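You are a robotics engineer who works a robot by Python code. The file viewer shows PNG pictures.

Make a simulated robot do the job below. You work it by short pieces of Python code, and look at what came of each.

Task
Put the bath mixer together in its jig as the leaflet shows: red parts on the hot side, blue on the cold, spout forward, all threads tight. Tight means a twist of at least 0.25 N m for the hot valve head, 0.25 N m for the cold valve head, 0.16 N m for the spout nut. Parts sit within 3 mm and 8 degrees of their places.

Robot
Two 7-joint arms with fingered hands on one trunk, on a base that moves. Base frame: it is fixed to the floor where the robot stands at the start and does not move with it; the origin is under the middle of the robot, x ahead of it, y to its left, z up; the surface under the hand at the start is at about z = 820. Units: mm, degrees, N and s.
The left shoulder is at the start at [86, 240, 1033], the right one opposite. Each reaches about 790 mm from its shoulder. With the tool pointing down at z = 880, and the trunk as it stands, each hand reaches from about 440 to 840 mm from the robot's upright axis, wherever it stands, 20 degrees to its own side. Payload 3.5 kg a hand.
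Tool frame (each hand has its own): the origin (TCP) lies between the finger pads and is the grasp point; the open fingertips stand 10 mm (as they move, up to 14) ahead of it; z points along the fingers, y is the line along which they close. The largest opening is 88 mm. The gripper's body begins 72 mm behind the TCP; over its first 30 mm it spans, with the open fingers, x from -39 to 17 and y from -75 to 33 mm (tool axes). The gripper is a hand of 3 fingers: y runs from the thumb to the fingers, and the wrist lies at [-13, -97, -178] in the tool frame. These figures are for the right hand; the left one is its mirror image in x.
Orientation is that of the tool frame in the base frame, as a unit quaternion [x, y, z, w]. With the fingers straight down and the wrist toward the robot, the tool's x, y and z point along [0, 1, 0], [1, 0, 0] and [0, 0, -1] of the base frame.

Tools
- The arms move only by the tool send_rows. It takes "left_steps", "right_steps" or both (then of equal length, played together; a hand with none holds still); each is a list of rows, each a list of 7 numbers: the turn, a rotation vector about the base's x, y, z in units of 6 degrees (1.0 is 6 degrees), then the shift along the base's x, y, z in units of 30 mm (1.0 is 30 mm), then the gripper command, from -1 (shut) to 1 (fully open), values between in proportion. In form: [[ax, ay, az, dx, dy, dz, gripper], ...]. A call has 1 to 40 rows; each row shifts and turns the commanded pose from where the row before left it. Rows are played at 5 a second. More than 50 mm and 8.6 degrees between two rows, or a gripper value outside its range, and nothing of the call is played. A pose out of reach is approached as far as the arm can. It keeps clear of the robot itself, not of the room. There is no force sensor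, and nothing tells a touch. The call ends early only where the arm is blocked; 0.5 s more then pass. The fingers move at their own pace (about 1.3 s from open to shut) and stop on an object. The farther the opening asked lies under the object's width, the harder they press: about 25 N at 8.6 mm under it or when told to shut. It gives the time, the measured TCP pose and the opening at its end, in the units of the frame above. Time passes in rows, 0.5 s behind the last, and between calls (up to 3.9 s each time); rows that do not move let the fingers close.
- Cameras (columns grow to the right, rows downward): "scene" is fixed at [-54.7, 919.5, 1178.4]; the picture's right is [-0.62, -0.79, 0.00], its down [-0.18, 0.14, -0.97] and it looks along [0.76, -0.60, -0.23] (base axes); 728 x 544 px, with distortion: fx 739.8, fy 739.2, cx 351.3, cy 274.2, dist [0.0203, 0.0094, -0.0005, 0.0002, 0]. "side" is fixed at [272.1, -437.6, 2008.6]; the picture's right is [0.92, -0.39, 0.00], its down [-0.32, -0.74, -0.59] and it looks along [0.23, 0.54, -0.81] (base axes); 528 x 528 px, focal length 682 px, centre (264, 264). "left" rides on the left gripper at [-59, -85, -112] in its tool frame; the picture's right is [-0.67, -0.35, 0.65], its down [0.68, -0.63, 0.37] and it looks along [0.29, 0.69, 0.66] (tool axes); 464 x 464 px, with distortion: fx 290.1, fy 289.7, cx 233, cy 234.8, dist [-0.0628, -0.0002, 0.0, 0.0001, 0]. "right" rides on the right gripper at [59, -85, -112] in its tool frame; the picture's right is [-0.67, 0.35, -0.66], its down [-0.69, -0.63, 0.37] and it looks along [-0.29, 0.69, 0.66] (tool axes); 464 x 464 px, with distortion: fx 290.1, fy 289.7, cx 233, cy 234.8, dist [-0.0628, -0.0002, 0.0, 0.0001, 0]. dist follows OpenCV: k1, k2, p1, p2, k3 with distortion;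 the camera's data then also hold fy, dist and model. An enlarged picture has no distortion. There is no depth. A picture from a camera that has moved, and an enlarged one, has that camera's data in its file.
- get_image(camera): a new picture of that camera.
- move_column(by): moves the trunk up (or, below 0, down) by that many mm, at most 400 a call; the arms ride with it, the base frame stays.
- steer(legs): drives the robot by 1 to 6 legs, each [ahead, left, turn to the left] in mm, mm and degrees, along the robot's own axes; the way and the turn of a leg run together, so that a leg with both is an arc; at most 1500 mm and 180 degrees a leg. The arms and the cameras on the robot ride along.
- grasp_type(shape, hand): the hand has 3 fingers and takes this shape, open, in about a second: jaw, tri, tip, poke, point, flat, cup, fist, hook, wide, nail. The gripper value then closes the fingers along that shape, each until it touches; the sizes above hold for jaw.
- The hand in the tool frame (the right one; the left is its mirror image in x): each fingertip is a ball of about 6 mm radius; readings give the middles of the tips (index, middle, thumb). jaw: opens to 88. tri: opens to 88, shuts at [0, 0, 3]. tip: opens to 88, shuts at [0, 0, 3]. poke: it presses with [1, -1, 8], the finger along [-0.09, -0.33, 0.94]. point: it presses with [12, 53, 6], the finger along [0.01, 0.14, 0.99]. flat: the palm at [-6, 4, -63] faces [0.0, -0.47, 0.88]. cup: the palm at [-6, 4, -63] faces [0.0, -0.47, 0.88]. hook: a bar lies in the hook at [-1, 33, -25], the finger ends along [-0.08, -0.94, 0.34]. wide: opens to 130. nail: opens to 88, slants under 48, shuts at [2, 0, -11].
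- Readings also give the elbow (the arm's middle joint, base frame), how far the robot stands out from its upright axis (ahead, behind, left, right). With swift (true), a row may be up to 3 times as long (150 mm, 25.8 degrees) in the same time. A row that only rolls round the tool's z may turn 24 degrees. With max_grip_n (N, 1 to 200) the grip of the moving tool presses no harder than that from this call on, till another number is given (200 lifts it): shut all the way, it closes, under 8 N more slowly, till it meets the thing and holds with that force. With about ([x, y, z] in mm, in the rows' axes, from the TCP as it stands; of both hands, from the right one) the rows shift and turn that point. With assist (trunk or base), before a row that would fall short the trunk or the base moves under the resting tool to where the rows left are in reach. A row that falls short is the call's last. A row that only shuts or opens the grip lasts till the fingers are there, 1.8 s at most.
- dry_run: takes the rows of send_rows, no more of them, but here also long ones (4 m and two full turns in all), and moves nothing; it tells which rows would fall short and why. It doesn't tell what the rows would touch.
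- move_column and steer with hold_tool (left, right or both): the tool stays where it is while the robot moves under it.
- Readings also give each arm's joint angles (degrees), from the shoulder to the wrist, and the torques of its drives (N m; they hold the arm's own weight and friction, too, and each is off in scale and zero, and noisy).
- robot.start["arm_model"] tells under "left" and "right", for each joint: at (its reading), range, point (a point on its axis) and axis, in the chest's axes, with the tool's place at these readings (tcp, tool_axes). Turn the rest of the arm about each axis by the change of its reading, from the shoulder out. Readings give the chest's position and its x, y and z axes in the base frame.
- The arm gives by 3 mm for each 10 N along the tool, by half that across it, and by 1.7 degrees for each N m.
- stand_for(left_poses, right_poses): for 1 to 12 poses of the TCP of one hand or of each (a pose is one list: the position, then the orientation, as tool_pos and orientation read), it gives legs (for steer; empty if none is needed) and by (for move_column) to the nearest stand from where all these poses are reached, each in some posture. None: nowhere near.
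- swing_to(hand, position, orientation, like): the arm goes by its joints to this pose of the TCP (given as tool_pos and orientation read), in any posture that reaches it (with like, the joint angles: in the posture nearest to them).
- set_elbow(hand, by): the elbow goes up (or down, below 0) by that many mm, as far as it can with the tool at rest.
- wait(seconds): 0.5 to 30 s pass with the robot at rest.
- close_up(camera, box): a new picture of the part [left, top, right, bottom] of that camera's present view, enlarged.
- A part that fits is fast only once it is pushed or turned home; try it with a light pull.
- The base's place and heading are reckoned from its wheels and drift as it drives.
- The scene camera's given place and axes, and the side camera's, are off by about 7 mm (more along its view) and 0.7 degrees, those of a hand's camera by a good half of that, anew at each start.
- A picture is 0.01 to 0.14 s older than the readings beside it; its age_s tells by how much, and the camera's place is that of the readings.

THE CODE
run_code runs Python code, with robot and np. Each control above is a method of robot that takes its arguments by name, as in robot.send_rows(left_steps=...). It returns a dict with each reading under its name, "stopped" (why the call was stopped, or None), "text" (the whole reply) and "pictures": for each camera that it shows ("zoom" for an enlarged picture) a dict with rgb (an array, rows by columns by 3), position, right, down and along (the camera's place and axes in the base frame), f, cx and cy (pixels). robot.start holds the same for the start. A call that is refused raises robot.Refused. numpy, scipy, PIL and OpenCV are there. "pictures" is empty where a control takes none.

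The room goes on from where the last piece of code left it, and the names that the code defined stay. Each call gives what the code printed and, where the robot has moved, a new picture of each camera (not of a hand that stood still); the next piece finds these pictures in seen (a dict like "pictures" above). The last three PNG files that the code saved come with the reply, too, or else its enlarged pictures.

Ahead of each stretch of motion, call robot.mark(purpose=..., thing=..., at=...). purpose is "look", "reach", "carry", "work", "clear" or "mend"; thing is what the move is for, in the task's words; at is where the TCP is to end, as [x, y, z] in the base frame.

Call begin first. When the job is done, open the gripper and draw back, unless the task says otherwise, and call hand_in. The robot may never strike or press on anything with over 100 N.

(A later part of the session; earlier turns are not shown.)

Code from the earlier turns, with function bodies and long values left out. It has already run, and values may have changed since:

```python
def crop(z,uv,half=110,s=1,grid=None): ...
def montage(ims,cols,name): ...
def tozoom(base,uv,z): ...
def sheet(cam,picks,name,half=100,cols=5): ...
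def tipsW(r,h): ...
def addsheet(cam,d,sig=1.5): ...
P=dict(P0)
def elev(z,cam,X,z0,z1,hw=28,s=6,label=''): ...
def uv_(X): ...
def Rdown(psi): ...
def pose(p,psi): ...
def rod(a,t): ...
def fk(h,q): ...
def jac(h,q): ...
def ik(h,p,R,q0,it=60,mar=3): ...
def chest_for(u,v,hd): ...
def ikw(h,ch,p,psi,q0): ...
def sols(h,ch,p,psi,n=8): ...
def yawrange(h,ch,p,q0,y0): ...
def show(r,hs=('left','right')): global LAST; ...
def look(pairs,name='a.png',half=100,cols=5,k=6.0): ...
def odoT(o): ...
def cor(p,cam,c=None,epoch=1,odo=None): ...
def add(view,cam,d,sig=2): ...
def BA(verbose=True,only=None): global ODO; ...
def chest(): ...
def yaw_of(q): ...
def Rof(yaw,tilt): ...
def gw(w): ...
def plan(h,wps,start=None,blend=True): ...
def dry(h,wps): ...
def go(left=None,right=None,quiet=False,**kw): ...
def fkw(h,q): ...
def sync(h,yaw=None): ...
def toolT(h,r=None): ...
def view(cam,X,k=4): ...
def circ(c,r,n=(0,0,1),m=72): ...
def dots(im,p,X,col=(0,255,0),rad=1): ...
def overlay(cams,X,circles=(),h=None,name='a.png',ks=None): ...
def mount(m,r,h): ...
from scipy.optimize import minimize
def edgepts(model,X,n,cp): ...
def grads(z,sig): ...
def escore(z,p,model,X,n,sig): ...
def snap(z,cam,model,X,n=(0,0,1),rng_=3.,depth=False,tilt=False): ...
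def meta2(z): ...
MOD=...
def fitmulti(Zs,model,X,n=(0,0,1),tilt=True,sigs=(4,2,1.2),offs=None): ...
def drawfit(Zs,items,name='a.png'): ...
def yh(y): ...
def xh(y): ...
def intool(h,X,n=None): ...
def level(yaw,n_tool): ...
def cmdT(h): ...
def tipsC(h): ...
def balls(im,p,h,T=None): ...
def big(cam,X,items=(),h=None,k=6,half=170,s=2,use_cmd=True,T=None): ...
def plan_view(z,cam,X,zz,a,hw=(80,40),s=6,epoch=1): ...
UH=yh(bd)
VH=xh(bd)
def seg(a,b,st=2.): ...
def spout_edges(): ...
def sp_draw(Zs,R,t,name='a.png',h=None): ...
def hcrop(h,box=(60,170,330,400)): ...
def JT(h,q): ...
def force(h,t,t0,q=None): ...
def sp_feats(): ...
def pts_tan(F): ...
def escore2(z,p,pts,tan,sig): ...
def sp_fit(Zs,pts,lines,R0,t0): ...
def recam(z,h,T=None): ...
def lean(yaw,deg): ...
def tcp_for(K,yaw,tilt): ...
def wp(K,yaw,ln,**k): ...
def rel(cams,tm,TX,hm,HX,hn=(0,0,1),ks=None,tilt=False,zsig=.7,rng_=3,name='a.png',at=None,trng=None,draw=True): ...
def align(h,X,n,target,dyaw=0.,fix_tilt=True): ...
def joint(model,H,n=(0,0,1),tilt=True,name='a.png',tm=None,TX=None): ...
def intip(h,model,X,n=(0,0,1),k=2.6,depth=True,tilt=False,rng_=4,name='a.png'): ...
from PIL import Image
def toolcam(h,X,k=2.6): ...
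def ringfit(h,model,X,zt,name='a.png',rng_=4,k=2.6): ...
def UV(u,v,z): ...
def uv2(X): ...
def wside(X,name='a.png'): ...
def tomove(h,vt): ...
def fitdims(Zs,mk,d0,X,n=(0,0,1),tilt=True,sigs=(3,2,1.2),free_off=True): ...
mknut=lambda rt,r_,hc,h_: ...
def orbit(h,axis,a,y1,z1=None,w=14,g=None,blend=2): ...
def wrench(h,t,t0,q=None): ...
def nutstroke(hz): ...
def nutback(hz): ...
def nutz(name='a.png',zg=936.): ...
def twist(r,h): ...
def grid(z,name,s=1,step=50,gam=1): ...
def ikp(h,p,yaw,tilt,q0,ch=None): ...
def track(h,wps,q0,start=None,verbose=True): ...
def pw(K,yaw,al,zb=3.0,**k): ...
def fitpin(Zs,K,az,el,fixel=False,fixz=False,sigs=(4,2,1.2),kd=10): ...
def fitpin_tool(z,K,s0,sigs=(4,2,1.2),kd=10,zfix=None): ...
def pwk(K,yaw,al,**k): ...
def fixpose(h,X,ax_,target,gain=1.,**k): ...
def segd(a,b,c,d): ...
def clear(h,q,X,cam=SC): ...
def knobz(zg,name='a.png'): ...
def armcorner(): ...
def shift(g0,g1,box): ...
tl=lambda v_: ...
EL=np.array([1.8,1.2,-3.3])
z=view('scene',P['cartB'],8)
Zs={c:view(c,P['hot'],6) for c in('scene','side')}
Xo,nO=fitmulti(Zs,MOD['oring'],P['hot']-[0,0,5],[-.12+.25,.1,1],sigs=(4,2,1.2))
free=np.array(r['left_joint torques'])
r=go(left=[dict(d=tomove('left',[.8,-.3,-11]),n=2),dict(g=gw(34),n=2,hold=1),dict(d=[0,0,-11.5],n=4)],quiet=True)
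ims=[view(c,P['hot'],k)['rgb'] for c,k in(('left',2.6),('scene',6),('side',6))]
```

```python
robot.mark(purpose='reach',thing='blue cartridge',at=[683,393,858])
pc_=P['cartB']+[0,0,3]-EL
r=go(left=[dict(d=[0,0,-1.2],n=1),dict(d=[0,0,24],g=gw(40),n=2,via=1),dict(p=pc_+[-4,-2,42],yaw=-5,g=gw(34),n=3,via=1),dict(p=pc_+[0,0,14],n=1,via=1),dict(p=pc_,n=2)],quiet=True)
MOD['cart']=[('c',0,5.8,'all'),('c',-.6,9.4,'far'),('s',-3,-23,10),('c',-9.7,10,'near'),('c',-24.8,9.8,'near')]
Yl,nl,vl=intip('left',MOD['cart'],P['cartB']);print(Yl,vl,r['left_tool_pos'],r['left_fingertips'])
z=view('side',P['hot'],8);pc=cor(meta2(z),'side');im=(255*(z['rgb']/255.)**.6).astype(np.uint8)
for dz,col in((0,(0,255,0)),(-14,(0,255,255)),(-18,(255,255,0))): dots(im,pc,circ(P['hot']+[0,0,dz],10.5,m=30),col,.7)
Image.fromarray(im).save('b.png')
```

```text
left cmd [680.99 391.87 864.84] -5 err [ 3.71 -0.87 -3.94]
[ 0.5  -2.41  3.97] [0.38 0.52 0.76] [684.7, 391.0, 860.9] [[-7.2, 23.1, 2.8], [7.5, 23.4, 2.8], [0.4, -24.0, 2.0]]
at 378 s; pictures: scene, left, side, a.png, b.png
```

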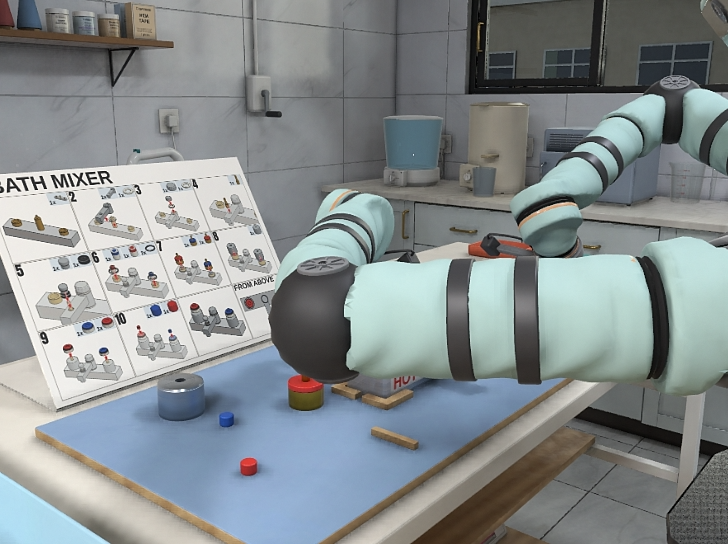

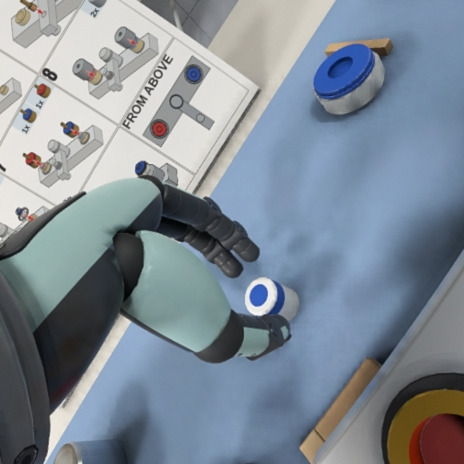

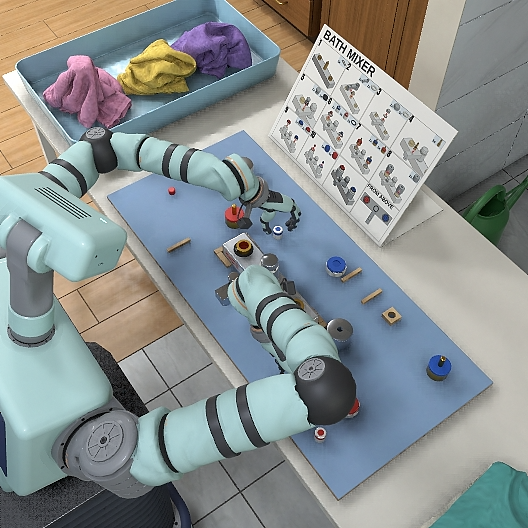

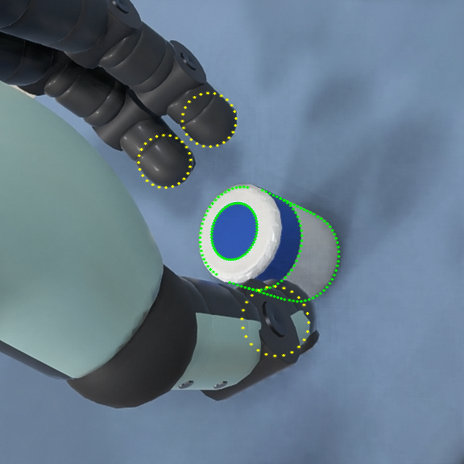

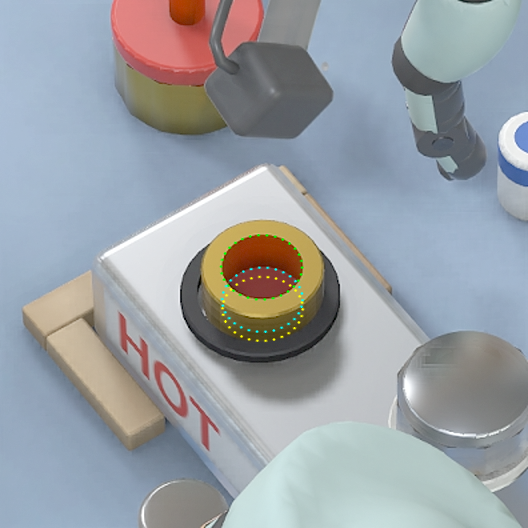

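```python
r=go(left=[dict(d=tomove('left',[0,-3.6,4.6]),g=gw(27),n=2),dict(g=-1,n=1,hold=1)],quiet=True,max_grip_n=8);print(r['left_width'],r['left_fingertips'])
if r['left_width']>9:
    ER=np.array([-.6,-1.,-.3])
    pcold=P['cold']+[0,0,6+2.5]-ER-Rof(-55,(0,0,0)).apply([-.5,.4,0])
    robot.mark(purpose='carry',thing='cold O-ring',at=pcold.round().tolist())
    r=go(left=[dict(d=[0,2,30],n=2,via=1),dict(p=[640,490,985],yaw=25,n=6)],
         right=[dict(n=3),dict(d=[6,10,42],n=2,via=1),dict(p=pcold+[-6,-10,14],yaw=-55,n=4,via=1),dict(p=pcold,n=2)],quiet=True)
    print(r['left_width'],r['right_width'],r['right_fingertips'])
    ims=[view(c,P['cold'],k)['rgb'] for c,k in(('right',2.6),('scene',6),('side',6))];ims[1]=ims[1][:,100:628];montage(ims,3,'a.png')
```

```text
left cmd [677.4  392.19 860.24] -5 err [ 2.6   1.31 -3.64]
16.6 [[-7.2, 13.8, 2.9], [6.5, 14.2, 3.2], [-0.3, -13.0, 2.0]]
    left cmd [640. 490. 985.] 25 err [ 3.1  0.9 -5.9]
    right cmd [629.15 189.49 892.43] -55 err [-2.25 -2.09  0.07]
15.7 37.1 [[7.3, 23.0, 3.3], [-7.1, 22.8, 2.6], [-0.1, -27.1, 1.8]]
at 384 s; pictures: scene, right, left, side, a.png
```

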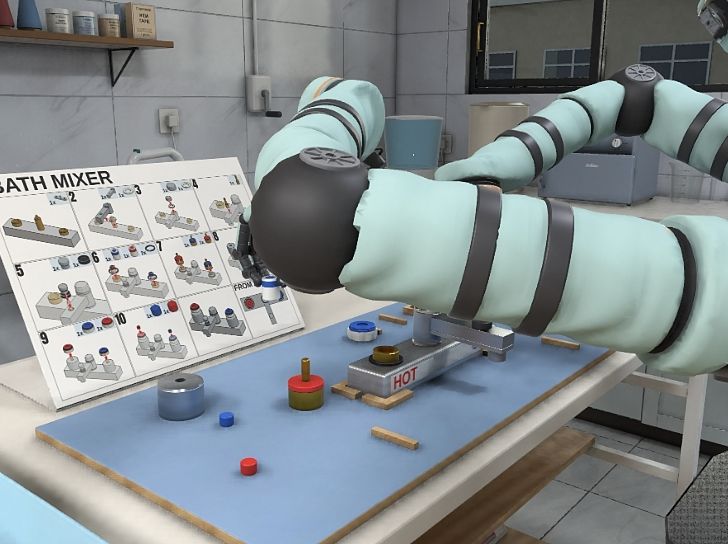

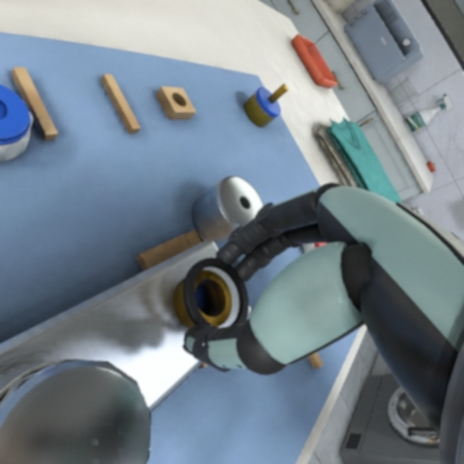

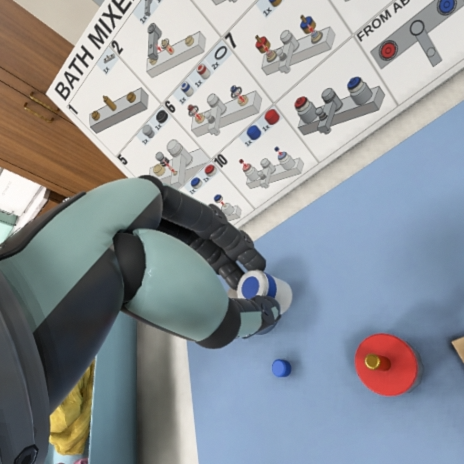

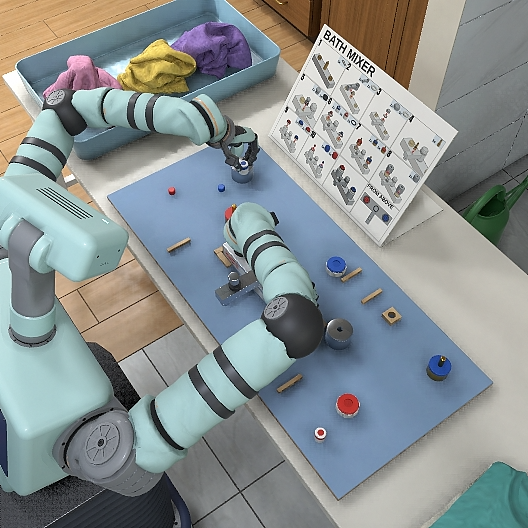

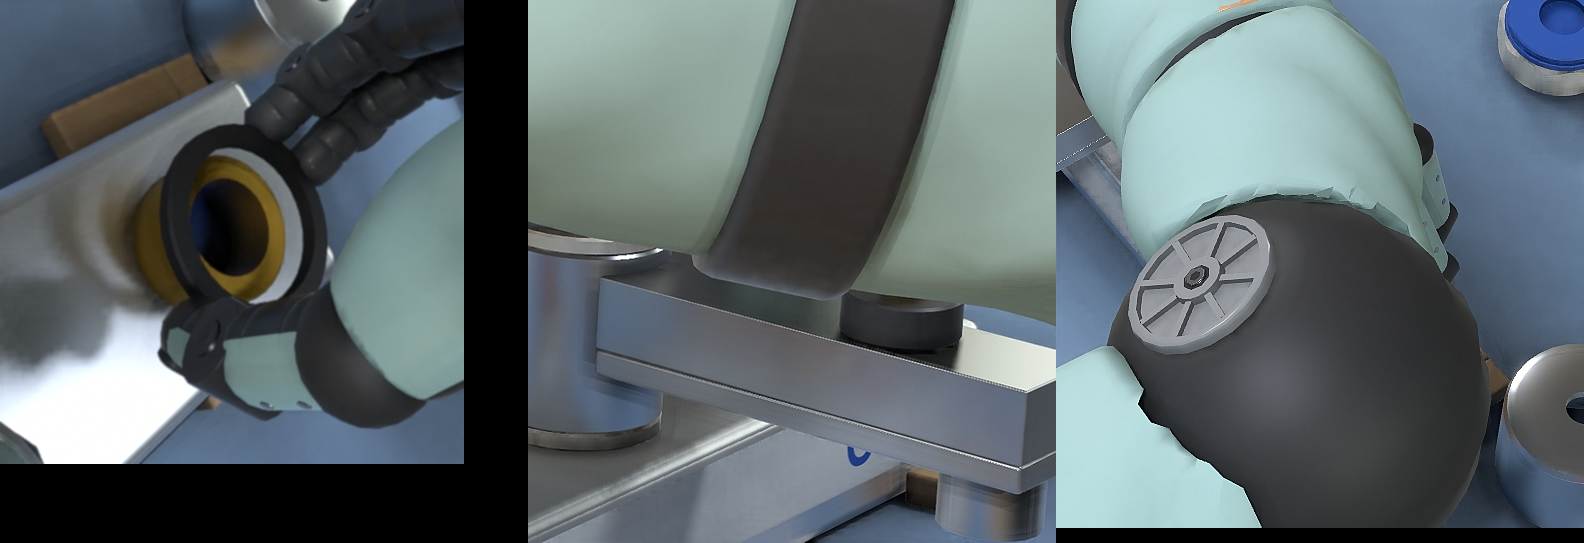

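```python
p,R=toolT('right')
MOD['boss2']=[('c',0,10.5,'all'),('c',-.6,16,'far'),('s',-8,-13,16),('c',-14.3,16,'near')]
for k in(2.6,3.2):
    Yb,_,vb=intip('right',MOD['boss2'],P['cold'],name=None,k=k);i1=intip.im
    Yr,nr,vr=intip('right',MOD['oring'],p+R@[-.5,.4,2.5],name=None,k=k);print(Yb,Yr,Yr-Yb,vb)
montage([i1,intip.im],2,'a.png')
for dz in(-6,-7,-8): 
    d=Yr-Yb;print(dz,(d+vb*(dz-d[2])/vb[2]).round(2))
```

```text
[-1.07  1.89 12.05] [-0.96  0.85  3.22] [ 0.11 -1.05 -8.82] [-0.37  0.52  0.77]
[-1.02  1.83 11.94] [-0.84  0.78  3.07] [ 0.18 -1.04 -8.87] [-0.37  0.52  0.77]
-6 [-1.21  0.9  -6.  ]
-7 [-0.73  0.22 -7.  ]
-8 [-0.24 -0.45 -8.  ]
at 384 s; pictures: a.png
```

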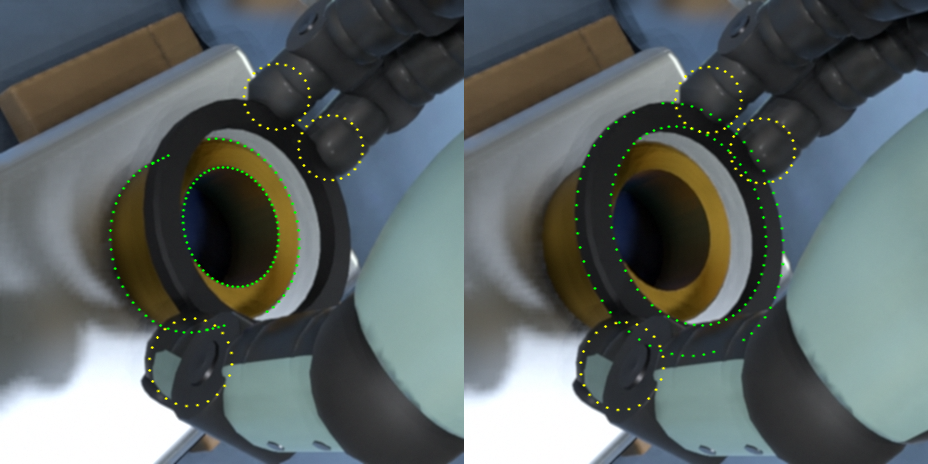

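```python
r=go(right=[dict(d=tomove('right',[.6,-.1,2]),n=1),dict(d=[0,0,-10],n=4)],quiet=True);print(r['right_width'],r['right_fingertips'])
p,R=toolT('right');MOD['oringo']=[('c',0,21,'all'),('c',-3,21,'near')]
Yr,nr,vr=intip('right',MOD['oringo'],p+R@[-.5,.4,2.5],name='a.png',tilt=True,depth=False);print(Yr,nr)
Yb,_,vb=intip('right',[('c',0,10.5,'all'),('c',-.6,16,'all')],P['cold'],name='b.png');print(Yb,r['right_tool_pos'])
```

```text
right cmd [629.59 189.91 880.43] -55 err [-2.79 -0.91 -0.33]
32.7 [[6.9, 21.0, 3.1], [-7.3, 20.8, 3.7], [0.1, -25.4, 2.1]]
[-0.83 -0.1   2.68] [ 0.04  0.02 -1.  ]
[-0.95  1.74 -1.32] [626.8, 189.0, 880.1]
at 385 s; pictures: scene, right, side, a.png, b.png
```

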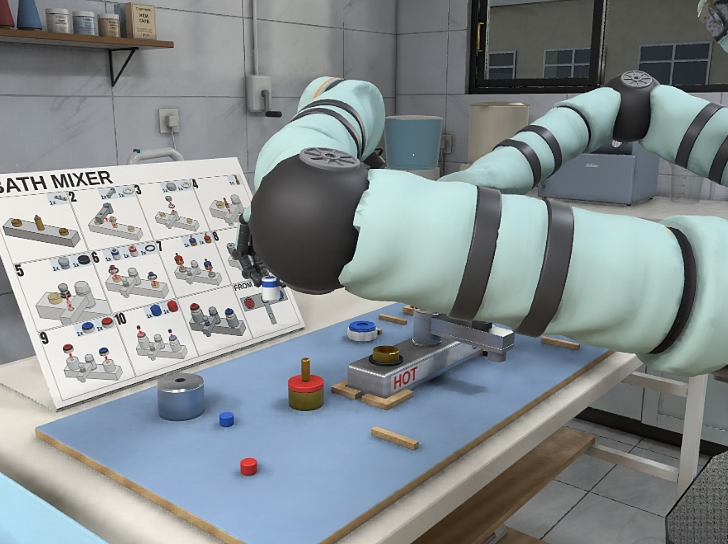

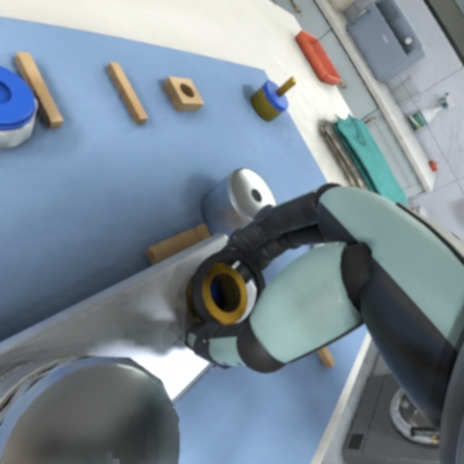

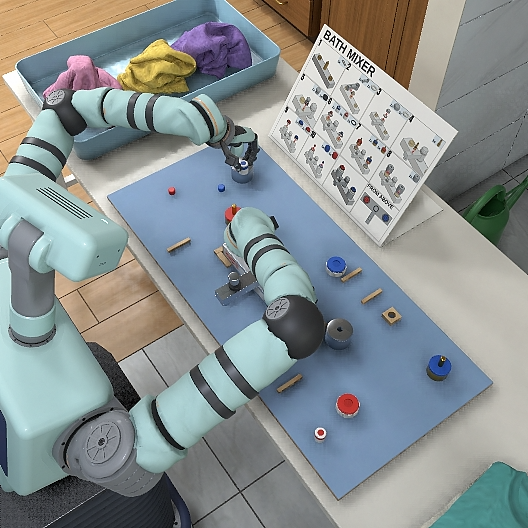

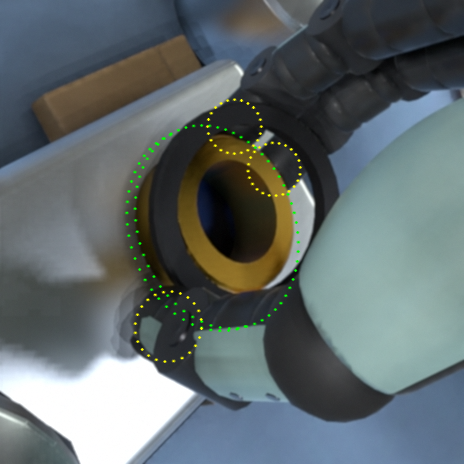

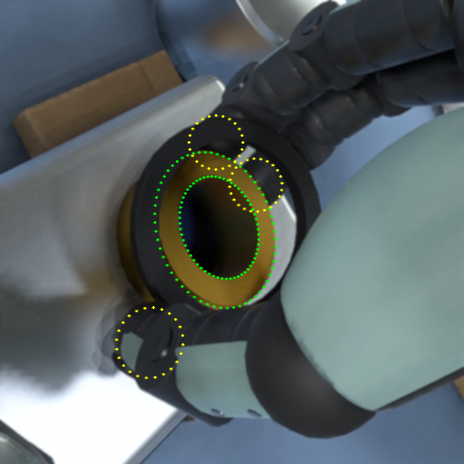

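```python
z,pc=toolcam('right',P['cold'],3.2);grid(z,'a.png',s=2,gam=.5)
def fit_tool(z,h,model,X,n,sigs=(5,3,1.2),depth=True):
    pc=cor(meta2(z),h);n=np.array(n,float)
    def un(x):
        nn=n+np.array([x[3],x[4],0])*.05;return np.array(X)+x[:3],nn/np.linalg.norm(nn)
    x=np.zeros(5)
    for s in sigs: x=minimize(lambda x:-escore(z,pc,model,*un(x),s),x,method='Nelder-Mead',options=dict(initial_simplex=np.vstack([x,x+np.eye(5)*s*.3]),xatol=.02,fatol=1e-5)).x
    Y,nn=un(x);return Y,nn,escore(z,pc,model,Y,nn,1.2)
zg=dict(z);zg['rgb']=(255*(z['rgb']/255.)**.5).astype(np.uint8)
out=[fit_tool(zg,'right',MOD['oring'],[-1,1,z0],[a_,b_,-1]) for z0 in(-2,-4) for a_,b_ in((0,-.3),(.2,-.3),(.1,-.15))]
out.sort(key=lambda o:-o[2]);print(out[0],out[1])
im=zg['rgb'].copy();dots(im,pc,edgepts(MOD['oring'],out[0][0],out[0][1],pc['position'])[0],rad=.7);Image.fromarray(im).save('b.png')
```

```text
(array([-1.78,  2.65, -3.44]), array([-0.01, -0.25, -0.97]), np.float64(0.20146463846901966)) (array([-1.39,  1.9 , -4.27]), array([-0.03, -0.24, -0.97]), np.float64(0.20050602986369734))
at 385 s; pictures: a.png, b.png
```

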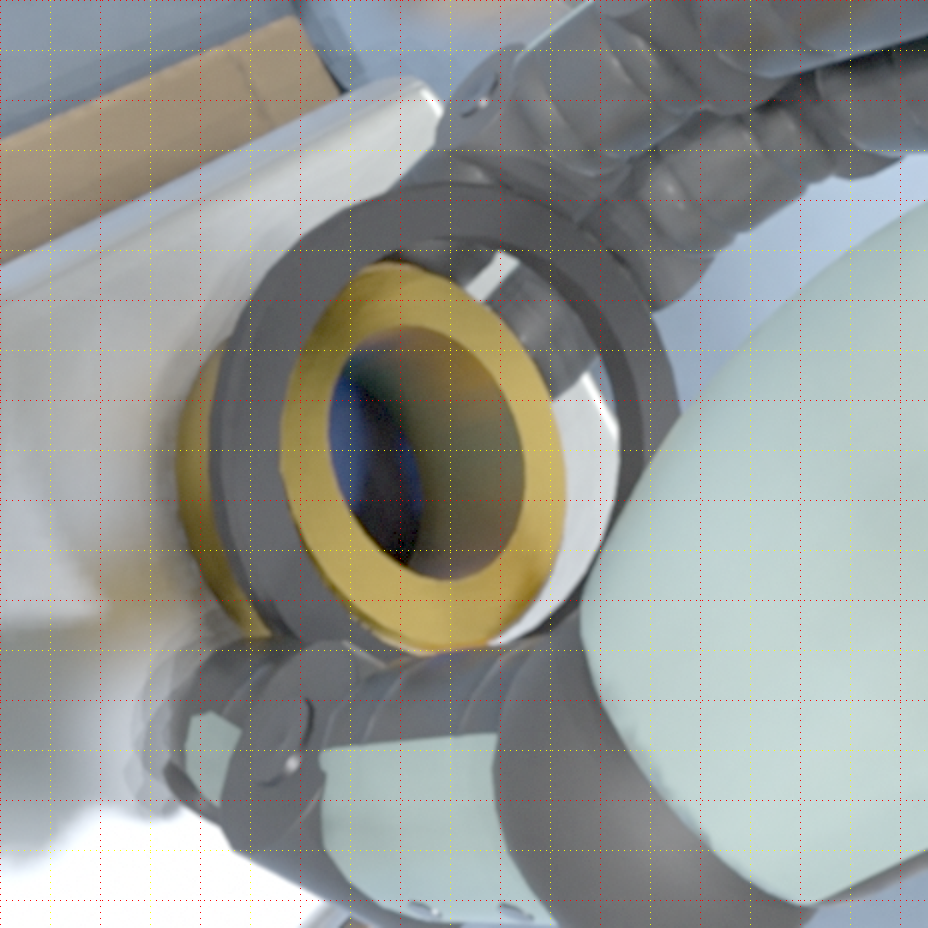

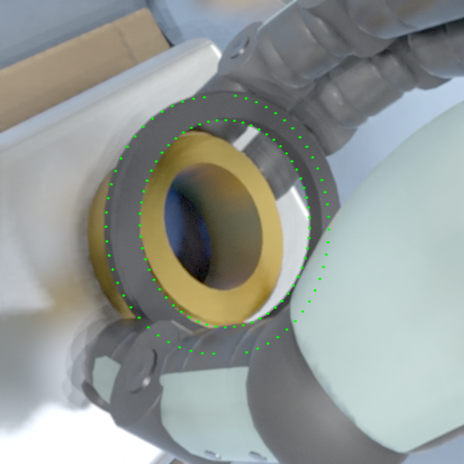

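```python
r=go(right=[dict(g=gw(56),n=4,hold=1)],quiet=True);print(r['right_width'],r['right_fingertips'])
z,pc=toolcam('right',P['cold'],3.2);zg=dict(z);zg['rgb']=(255*(z['rgb']/255.)**.55).astype(np.uint8)
out=[fit_tool(zg,'right',MOD['oring'],[-1,1,z0],[a_,b_,-1]) for z0 in(-2,2) for a_,b_ in((0,-.2),(0,0))]
out.sort(key=lambda o:-o[2]);print(out[0],out[1])
im=zg['rgb'].copy();dots(im,pc,edgepts(MOD['oring'],out[0][0],out[0][1],pc['position'])[0][::2],rad=.7);Image.fromarray(im).resize((928,928),Image.BICUBIC).save('b.png')
```

```text
right cmd [629.59 189.91 880.43] -55 err [-2.39 -1.41 -0.43]
54.6 [[7.3, 34.1, 3.5], [-6.6, 33.7, 3.9], [0.0, -34.7, 2.7]]
(array([-0.88,  0.27,  0.17]), array([-0.06, -0.19, -0.98]), np.float64(0.25874340163692744)) (array([-1.67,  1.24,  1.95]), array([-0.01, -0.16, -0.99]), np.float64(0.22145123505560987))
at 387 s; pictures: scene, right, side, b.png
```

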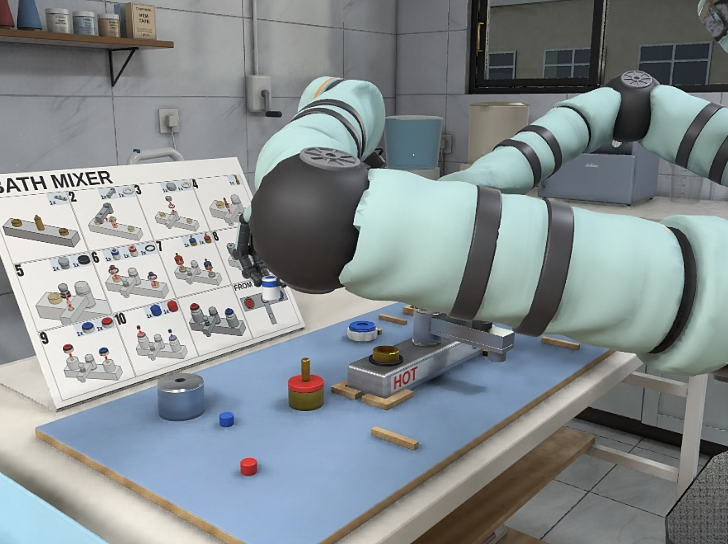

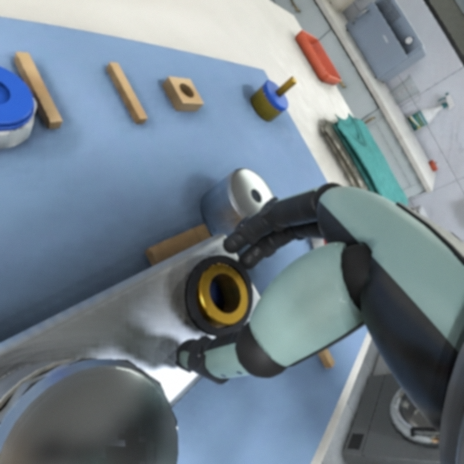

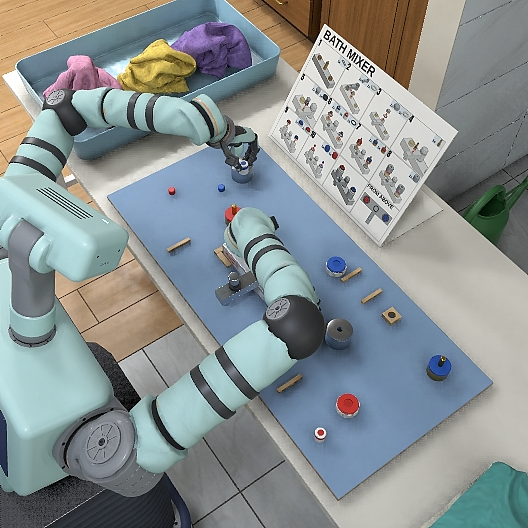

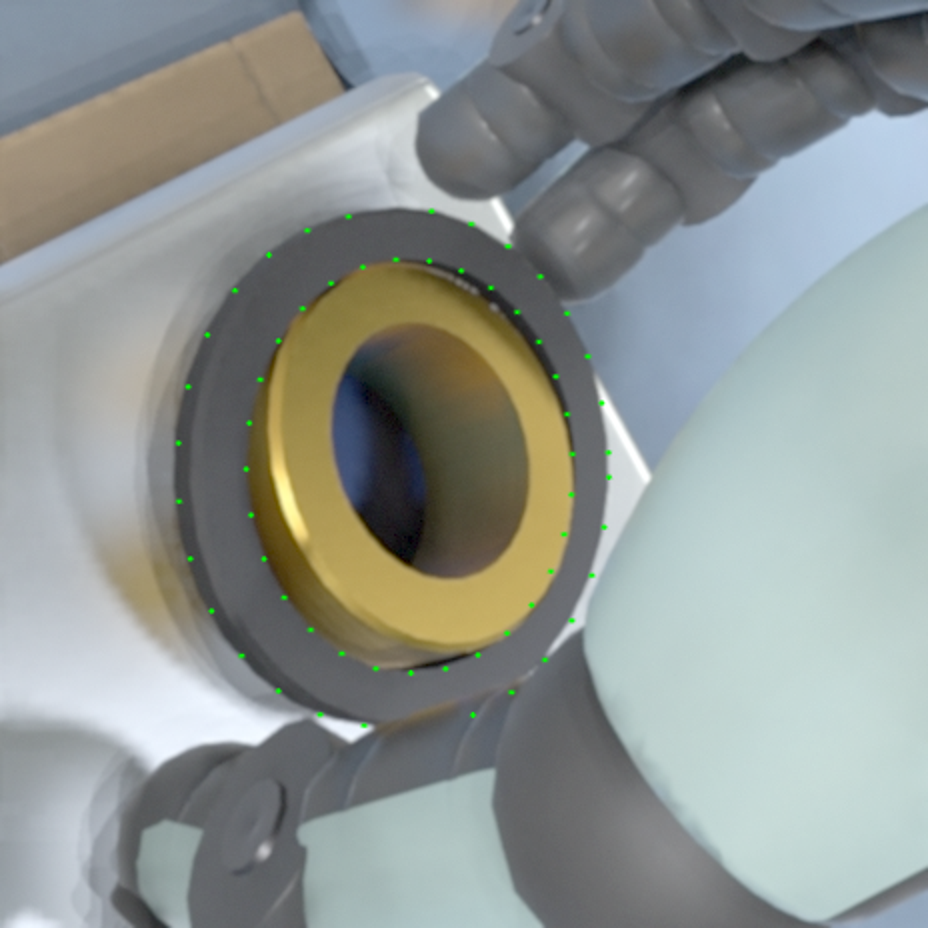

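```python
robot.mark(purpose='work',thing='cold O-ring',at=[630,189,880])
free=np.array(r['right_joint torques'])
r=go(right=[dict(d=tomove('right',[-.6,1.2,-15]),n=2),dict(g=gw(34.5),n=2,hold=1),dict(d=[0,0,-15],n=5)],quiet=True,max_grip_n=200);print(r['right_width'],r['right_fingertips'],force('right',r['right_joint torques'],free))
z,pc=toolcam('right',P['cold'],3.2);Image.fromarray((255*(z['rgb']/255.)**.55).astype(np.uint8)).save('b.png')
```

```text
right cmd [629.78 188.58 880.43] -55 err [-1.18  0.72  1.97]
35.2 [[7.5, 23.1, 3.0], [-7.1, 23.7, 2.9], [0.0, -24.8, 3.3]] [ 0.26  0.57 -3.65]
at 391 s; pictures: scene, right, side, b.png
```

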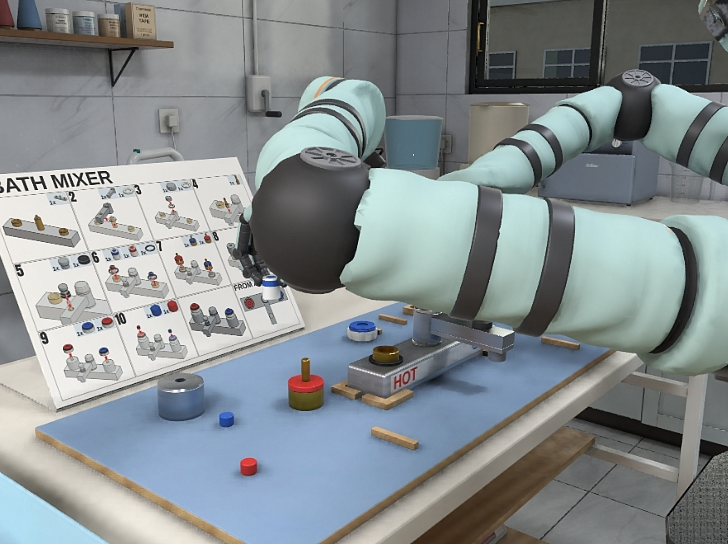

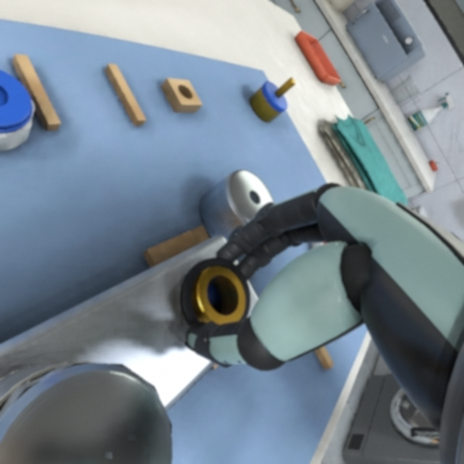

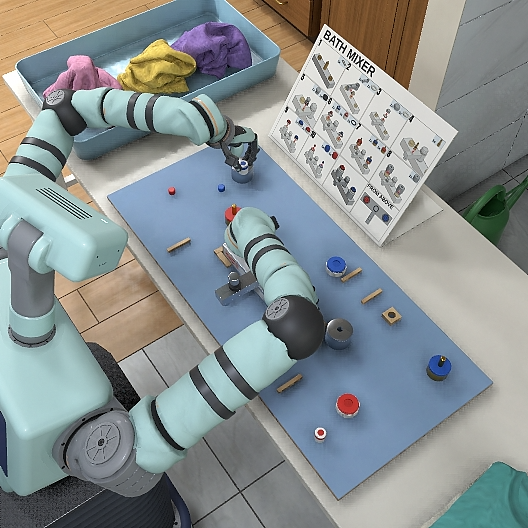

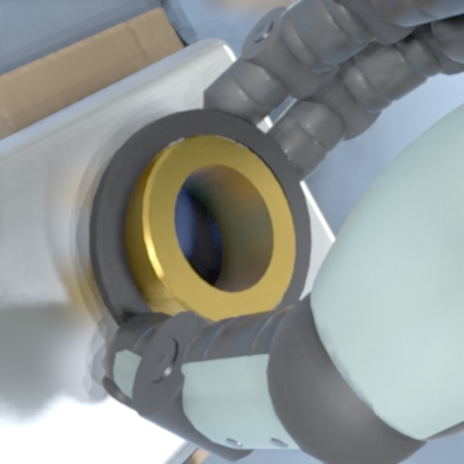

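```python
r=go(right=[dict(g=gw(54),n=2,hold=1)],quiet=True);print(r['right_width'],r['right_fingertips'],r['right_tool_pos'])
z,pc=toolcam('right',P['cold'],3.2);zg=dict(z);zg['rgb']=(255*(z['rgb']/255.)**.55).astype(np.uint8)
MOD['oring']=[('c',0,16.5,'all'),('c',0,20.8,'far'),('c',-3,20.8,'near'),('c',-.3,20.6,'near')]
out=[fit_tool(zg,'right',MOD['oring'],[-.5,0,z0],[a_,b_,-1]) for z0 in(-2,1) for a_,b_ in((0,-.25),(-.06,-.19))]
out.sort(key=lambda o:-o[2]);print(out[0],out[1])
Yb,_,vb=intip('right',[('c',0,10.5,'all'),('c',0,15.1,'near'),('c',-.8,16,'far')],P['cold'],name=None,k=3.2);print(Yb,vb)
im=zg['rgb'].copy();dots(im,pc,edgepts(MOD['oring'],out[0][0],out[0][1],pc['position'])[0][::2],rad=.7);Image.fromarray(im).resize((928,928),Image.BICUBIC).save('b.png')
```

```text
right cmd [629.78 188.58 880.43] -55 err [-0.98 -1.68  0.37]
53.0 [[7.7, 32.5, 2.7], [-7.3, 33.1, 2.9], [0.4, -33.4, 2.6]] [628.8, 186.9, 880.8]
(array([ 0.03, -1.14,  0.72]), array([ 0.02, -0.19, -0.98]), np.float64(0.22896427025641042)) (array([-0.23, -0.54,  1.55]), array([ 0.03, -0.2 , -0.98]), np.float64(0.22680847289562692))
[ 0.63 -1.53 -3.57] [-0.4   0.54  0.74]
at 392 s; pictures: scene, right, side, b.png
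```

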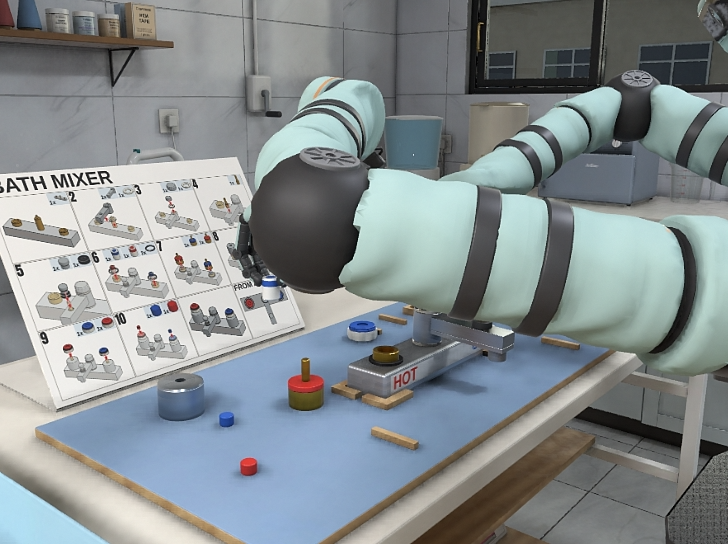

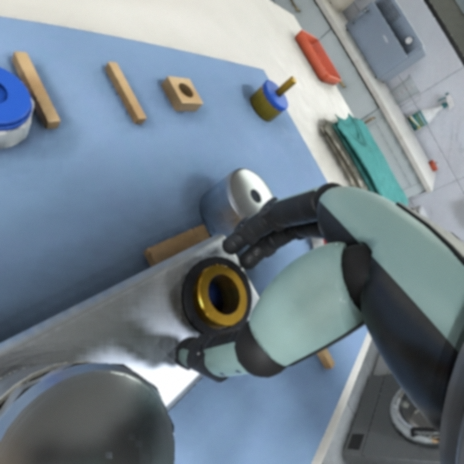

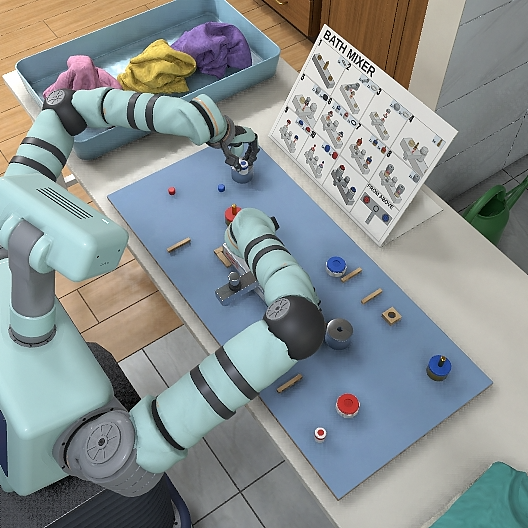

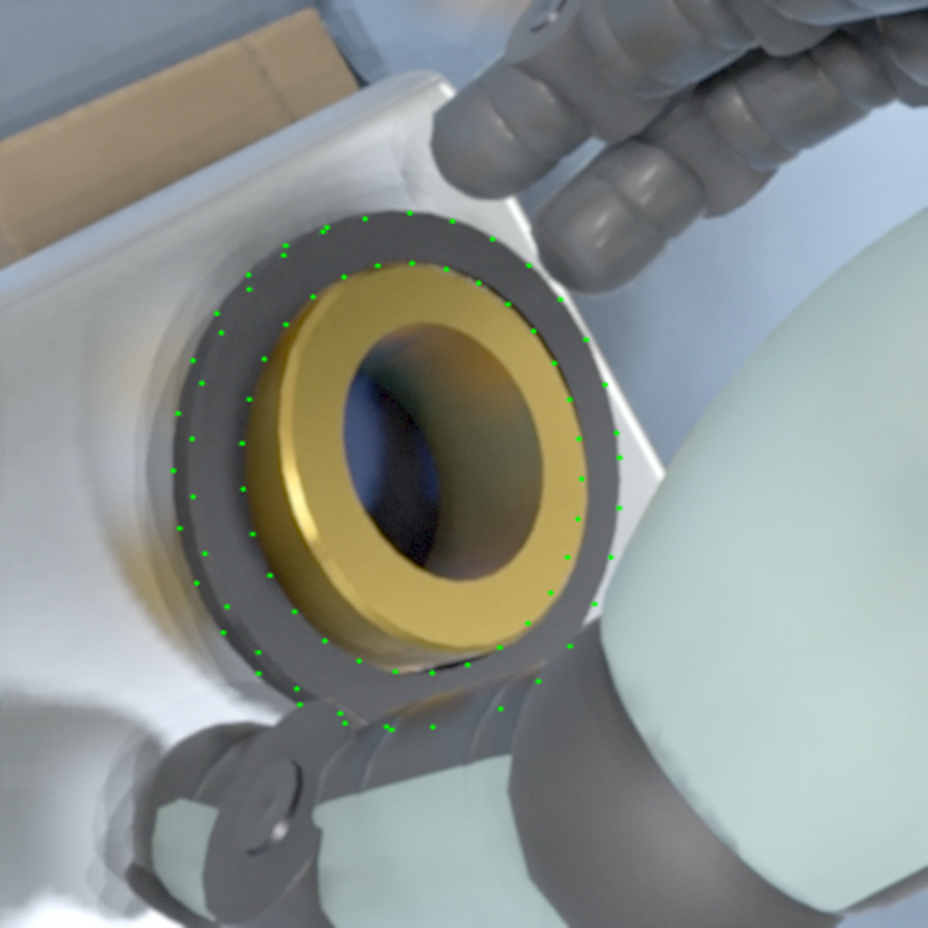

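```python
r=go(right=[dict(d=[0,0,15],n=2),dict(d=tomove('right',[.4,-9.8,0]),g=gw(46),n=2,hold=1)],quiet=True);free=np.array(r['right_joint torques'])
Yb,_,vb=intip('right',[('c',0,10.5,'all'),('c',0,15.1,'near'),('c',-.8,16,'far')],P['cold'],name='a.png',k=3.2);tp=np.array(r['right_fingertips']);print(Yb,tp,np.hypot(*(tp[:,:2]-Yb[:2]).T))
fy_=tp[:2,1].mean()-Yb[1];dy=np.clip(20.9-fy_,-2,2);print(dy)
r=go(right=[dict(d=tomove('right',[0,dy,2]),n=1),dict(d=[0,0,-12.5],n=5)],quiet=True);print(r['right_fingertips'],force('right',r['right_joint torques'],free))
z,pc=toolcam('right',P['cold'],3.2);Image.fromarray((255*(z['rgb']/255.)**.55).astype(np.uint8)).save('b.png')
```

```text
right cmd [624.49 196.84 895.43] -55 err [-2.09 -2.14 -0.53]
[ 0.15  8.79 11.39] [[  6.7  28.8   2.7]
 [ -5.5  28.7   2.7]
 [ -0.2 -28.7   2.3]] [21.05 20.7  37.49]
0.940866164273686
    right cmd [625.03 196.07 880.93] -55 err [-1.23 -1.67  1.57]
[[6.7, 28.8, 2.7], [-7.5, 28.3, 3.7], [0.3, -29.8, 2.0]] [ 0.25  0.15 -2.38]
at 395 s; pictures: scene, right, side, a.png, b.png
```

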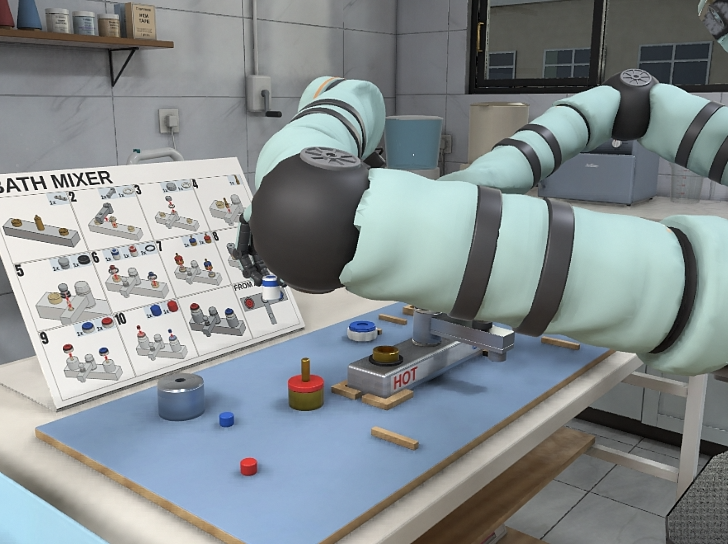

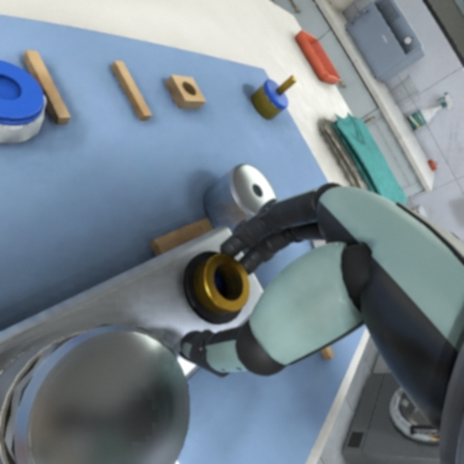

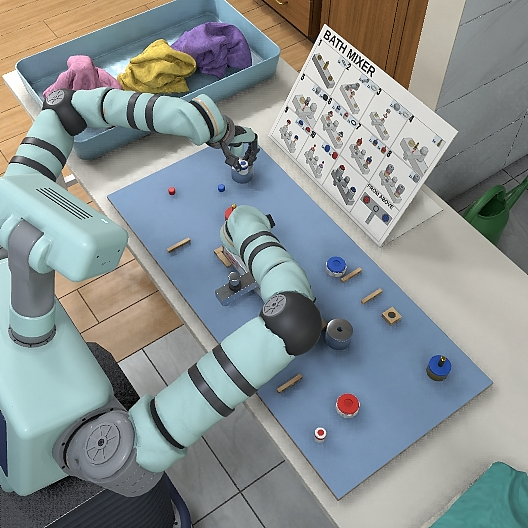

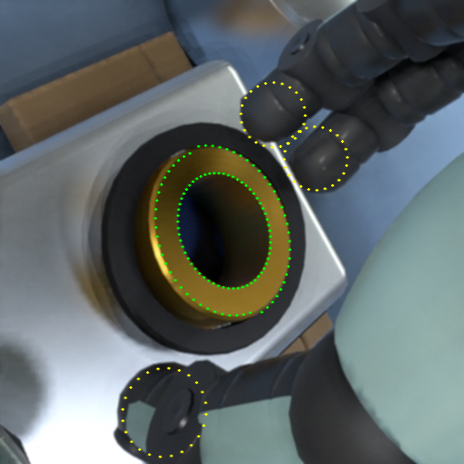

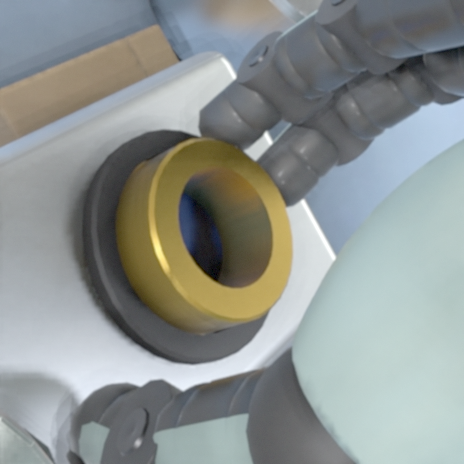

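```python
robot.mark(purpose='reach',thing='red cartridge',at=[564,-56,859])
ER=np.array([-.8,-1.6,-.3]);pc_=P['cartR']+[0,0,3]-ER
r=go(right=[dict(d=tomove('right',[0,2,-26]),n=2,via=1),dict(p=pc_+[4,16,44],g=gw(34),via=1),dict(p=pc_+[0,0,14],n=1,via=1),dict(p=pc_,n=2)],quiet=True)
Yr,nr,vr=intip('right',MOD['cart'],P['cartR']);print(Yr,vr,r['right_tool_pos'],r['right_fingertips'],r['left_width'])
ims=[view('side',P[k],8)['rgb'] for k in('hot','cold')];montage(ims,2,'b.png')
```

```text
right cmd [565.24 -54.42 861.88] -55 err [-2.84  0.02 -0.98]
[0.17 0.66 3.6 ] [-0.39  0.54  0.74] [562.4, -54.4, 860.9] [[6.7, 23.2, 3.1], [-6.7, 23.2, 3.8], [0.5, -23.0, 2.7]] 16.5
at 398 s; pictures: scene, right, side, a.png, b.png
```

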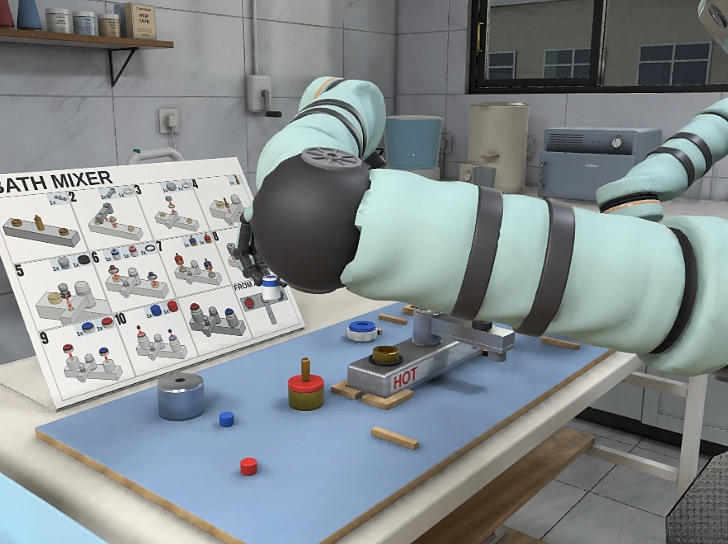

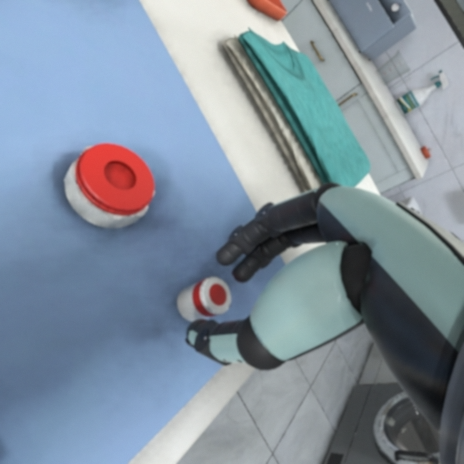

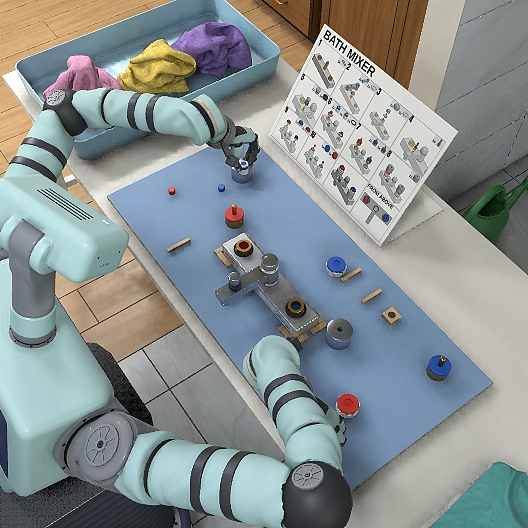

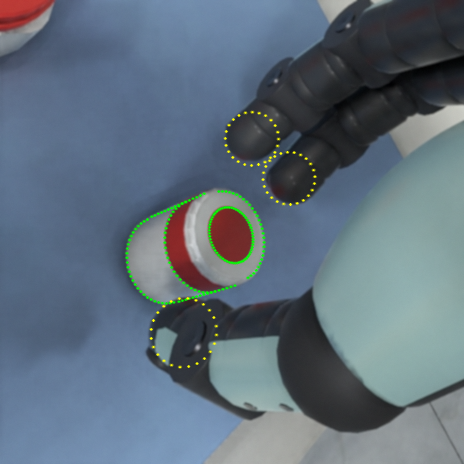

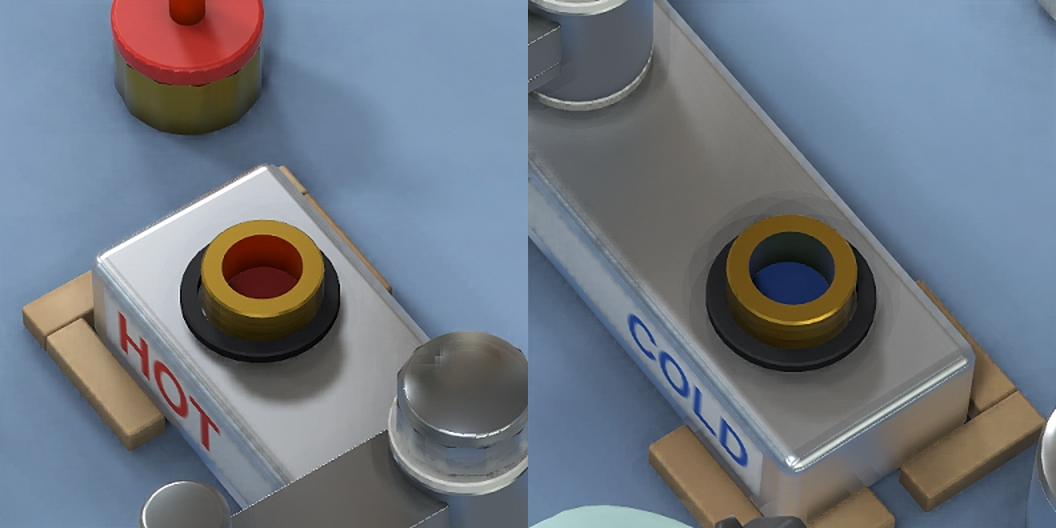

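```python
r=go(right=[dict(d=tomove('right',[.4,-.3,4.5]),g=gw(27),n=2),dict(g=-1,n=1,hold=1)],quiet=True,max_grip_n=8);print(r['right_width'],r['right_fingertips'])
if r['right_width']>9:
    EL=np.array([2.6,.8,-4.2])
    pl_=P['cold']+[0,0,29-1.5]-EL-Rof(20,(0,0,0)).apply([0.3,.3,0])
    robot.mark(purpose='carry',thing='blue cartridge',at=pl_.round().tolist())
    r=go(right=[dict(d=[2,-2,32],n=2,via=1),dict(p=[630,-110,935],yaw=-45,n=4)],
         left=[dict(n=1),dict(p=[632,250,980],yaw=20,via=1),dict(p=pl_+[0,6,30],n=2,via=1),dict(p=pl_,n=2)],quiet=True)
    print(r['left_width'],r['right_width'])
    H=rel(['left','side'],MOD['boss'],P['cold'],MOD['cart'],P['cold']+[0,0,29],zsig=1.0,rng_=3.5,ks={'left':2.8})
    z=view('scene',P['cold']+[0,0,15],6);Image.fromarray(z['rgb']).save('b.png')
```

```text
right cmd [565.39 -53.95 857.38] -55 err [-2.89 -0.55 -0.28]
14.9 [[6.6, 12.2, 4.0], [-6.9, 13.5, 2.6], [0.3, -13.6, 1.7]]
    left cmd [625.59 186.69 915.33] 20 err [ 3.21 -0.59 -2.53]
    right cmd [ 630. -110.  935.] -45 err [-0.5 -1.6  1. ]
16.4 14.3
left target off [-0.59 -0.37 -0.45] held d [ 2.54 -0.22  1.11] at guess z -> [3.09 0.57 0.  ] tilt [0. 0.]
side target off [ 0.22 -0.46 -0.19] held d [2.43 0.07 0.82] at guess z -> [2.69 0.54 0.  ] tilt [0. 0.]
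held at [631.15 188.21 912.94] held-target [ 2.78  0.34 29.32] res [ 0.3  0.3  0.  -0.5  0.3  0.6 -0.2]
at 403 s; pictures: scene, right, left, side, a.png, b.png
```

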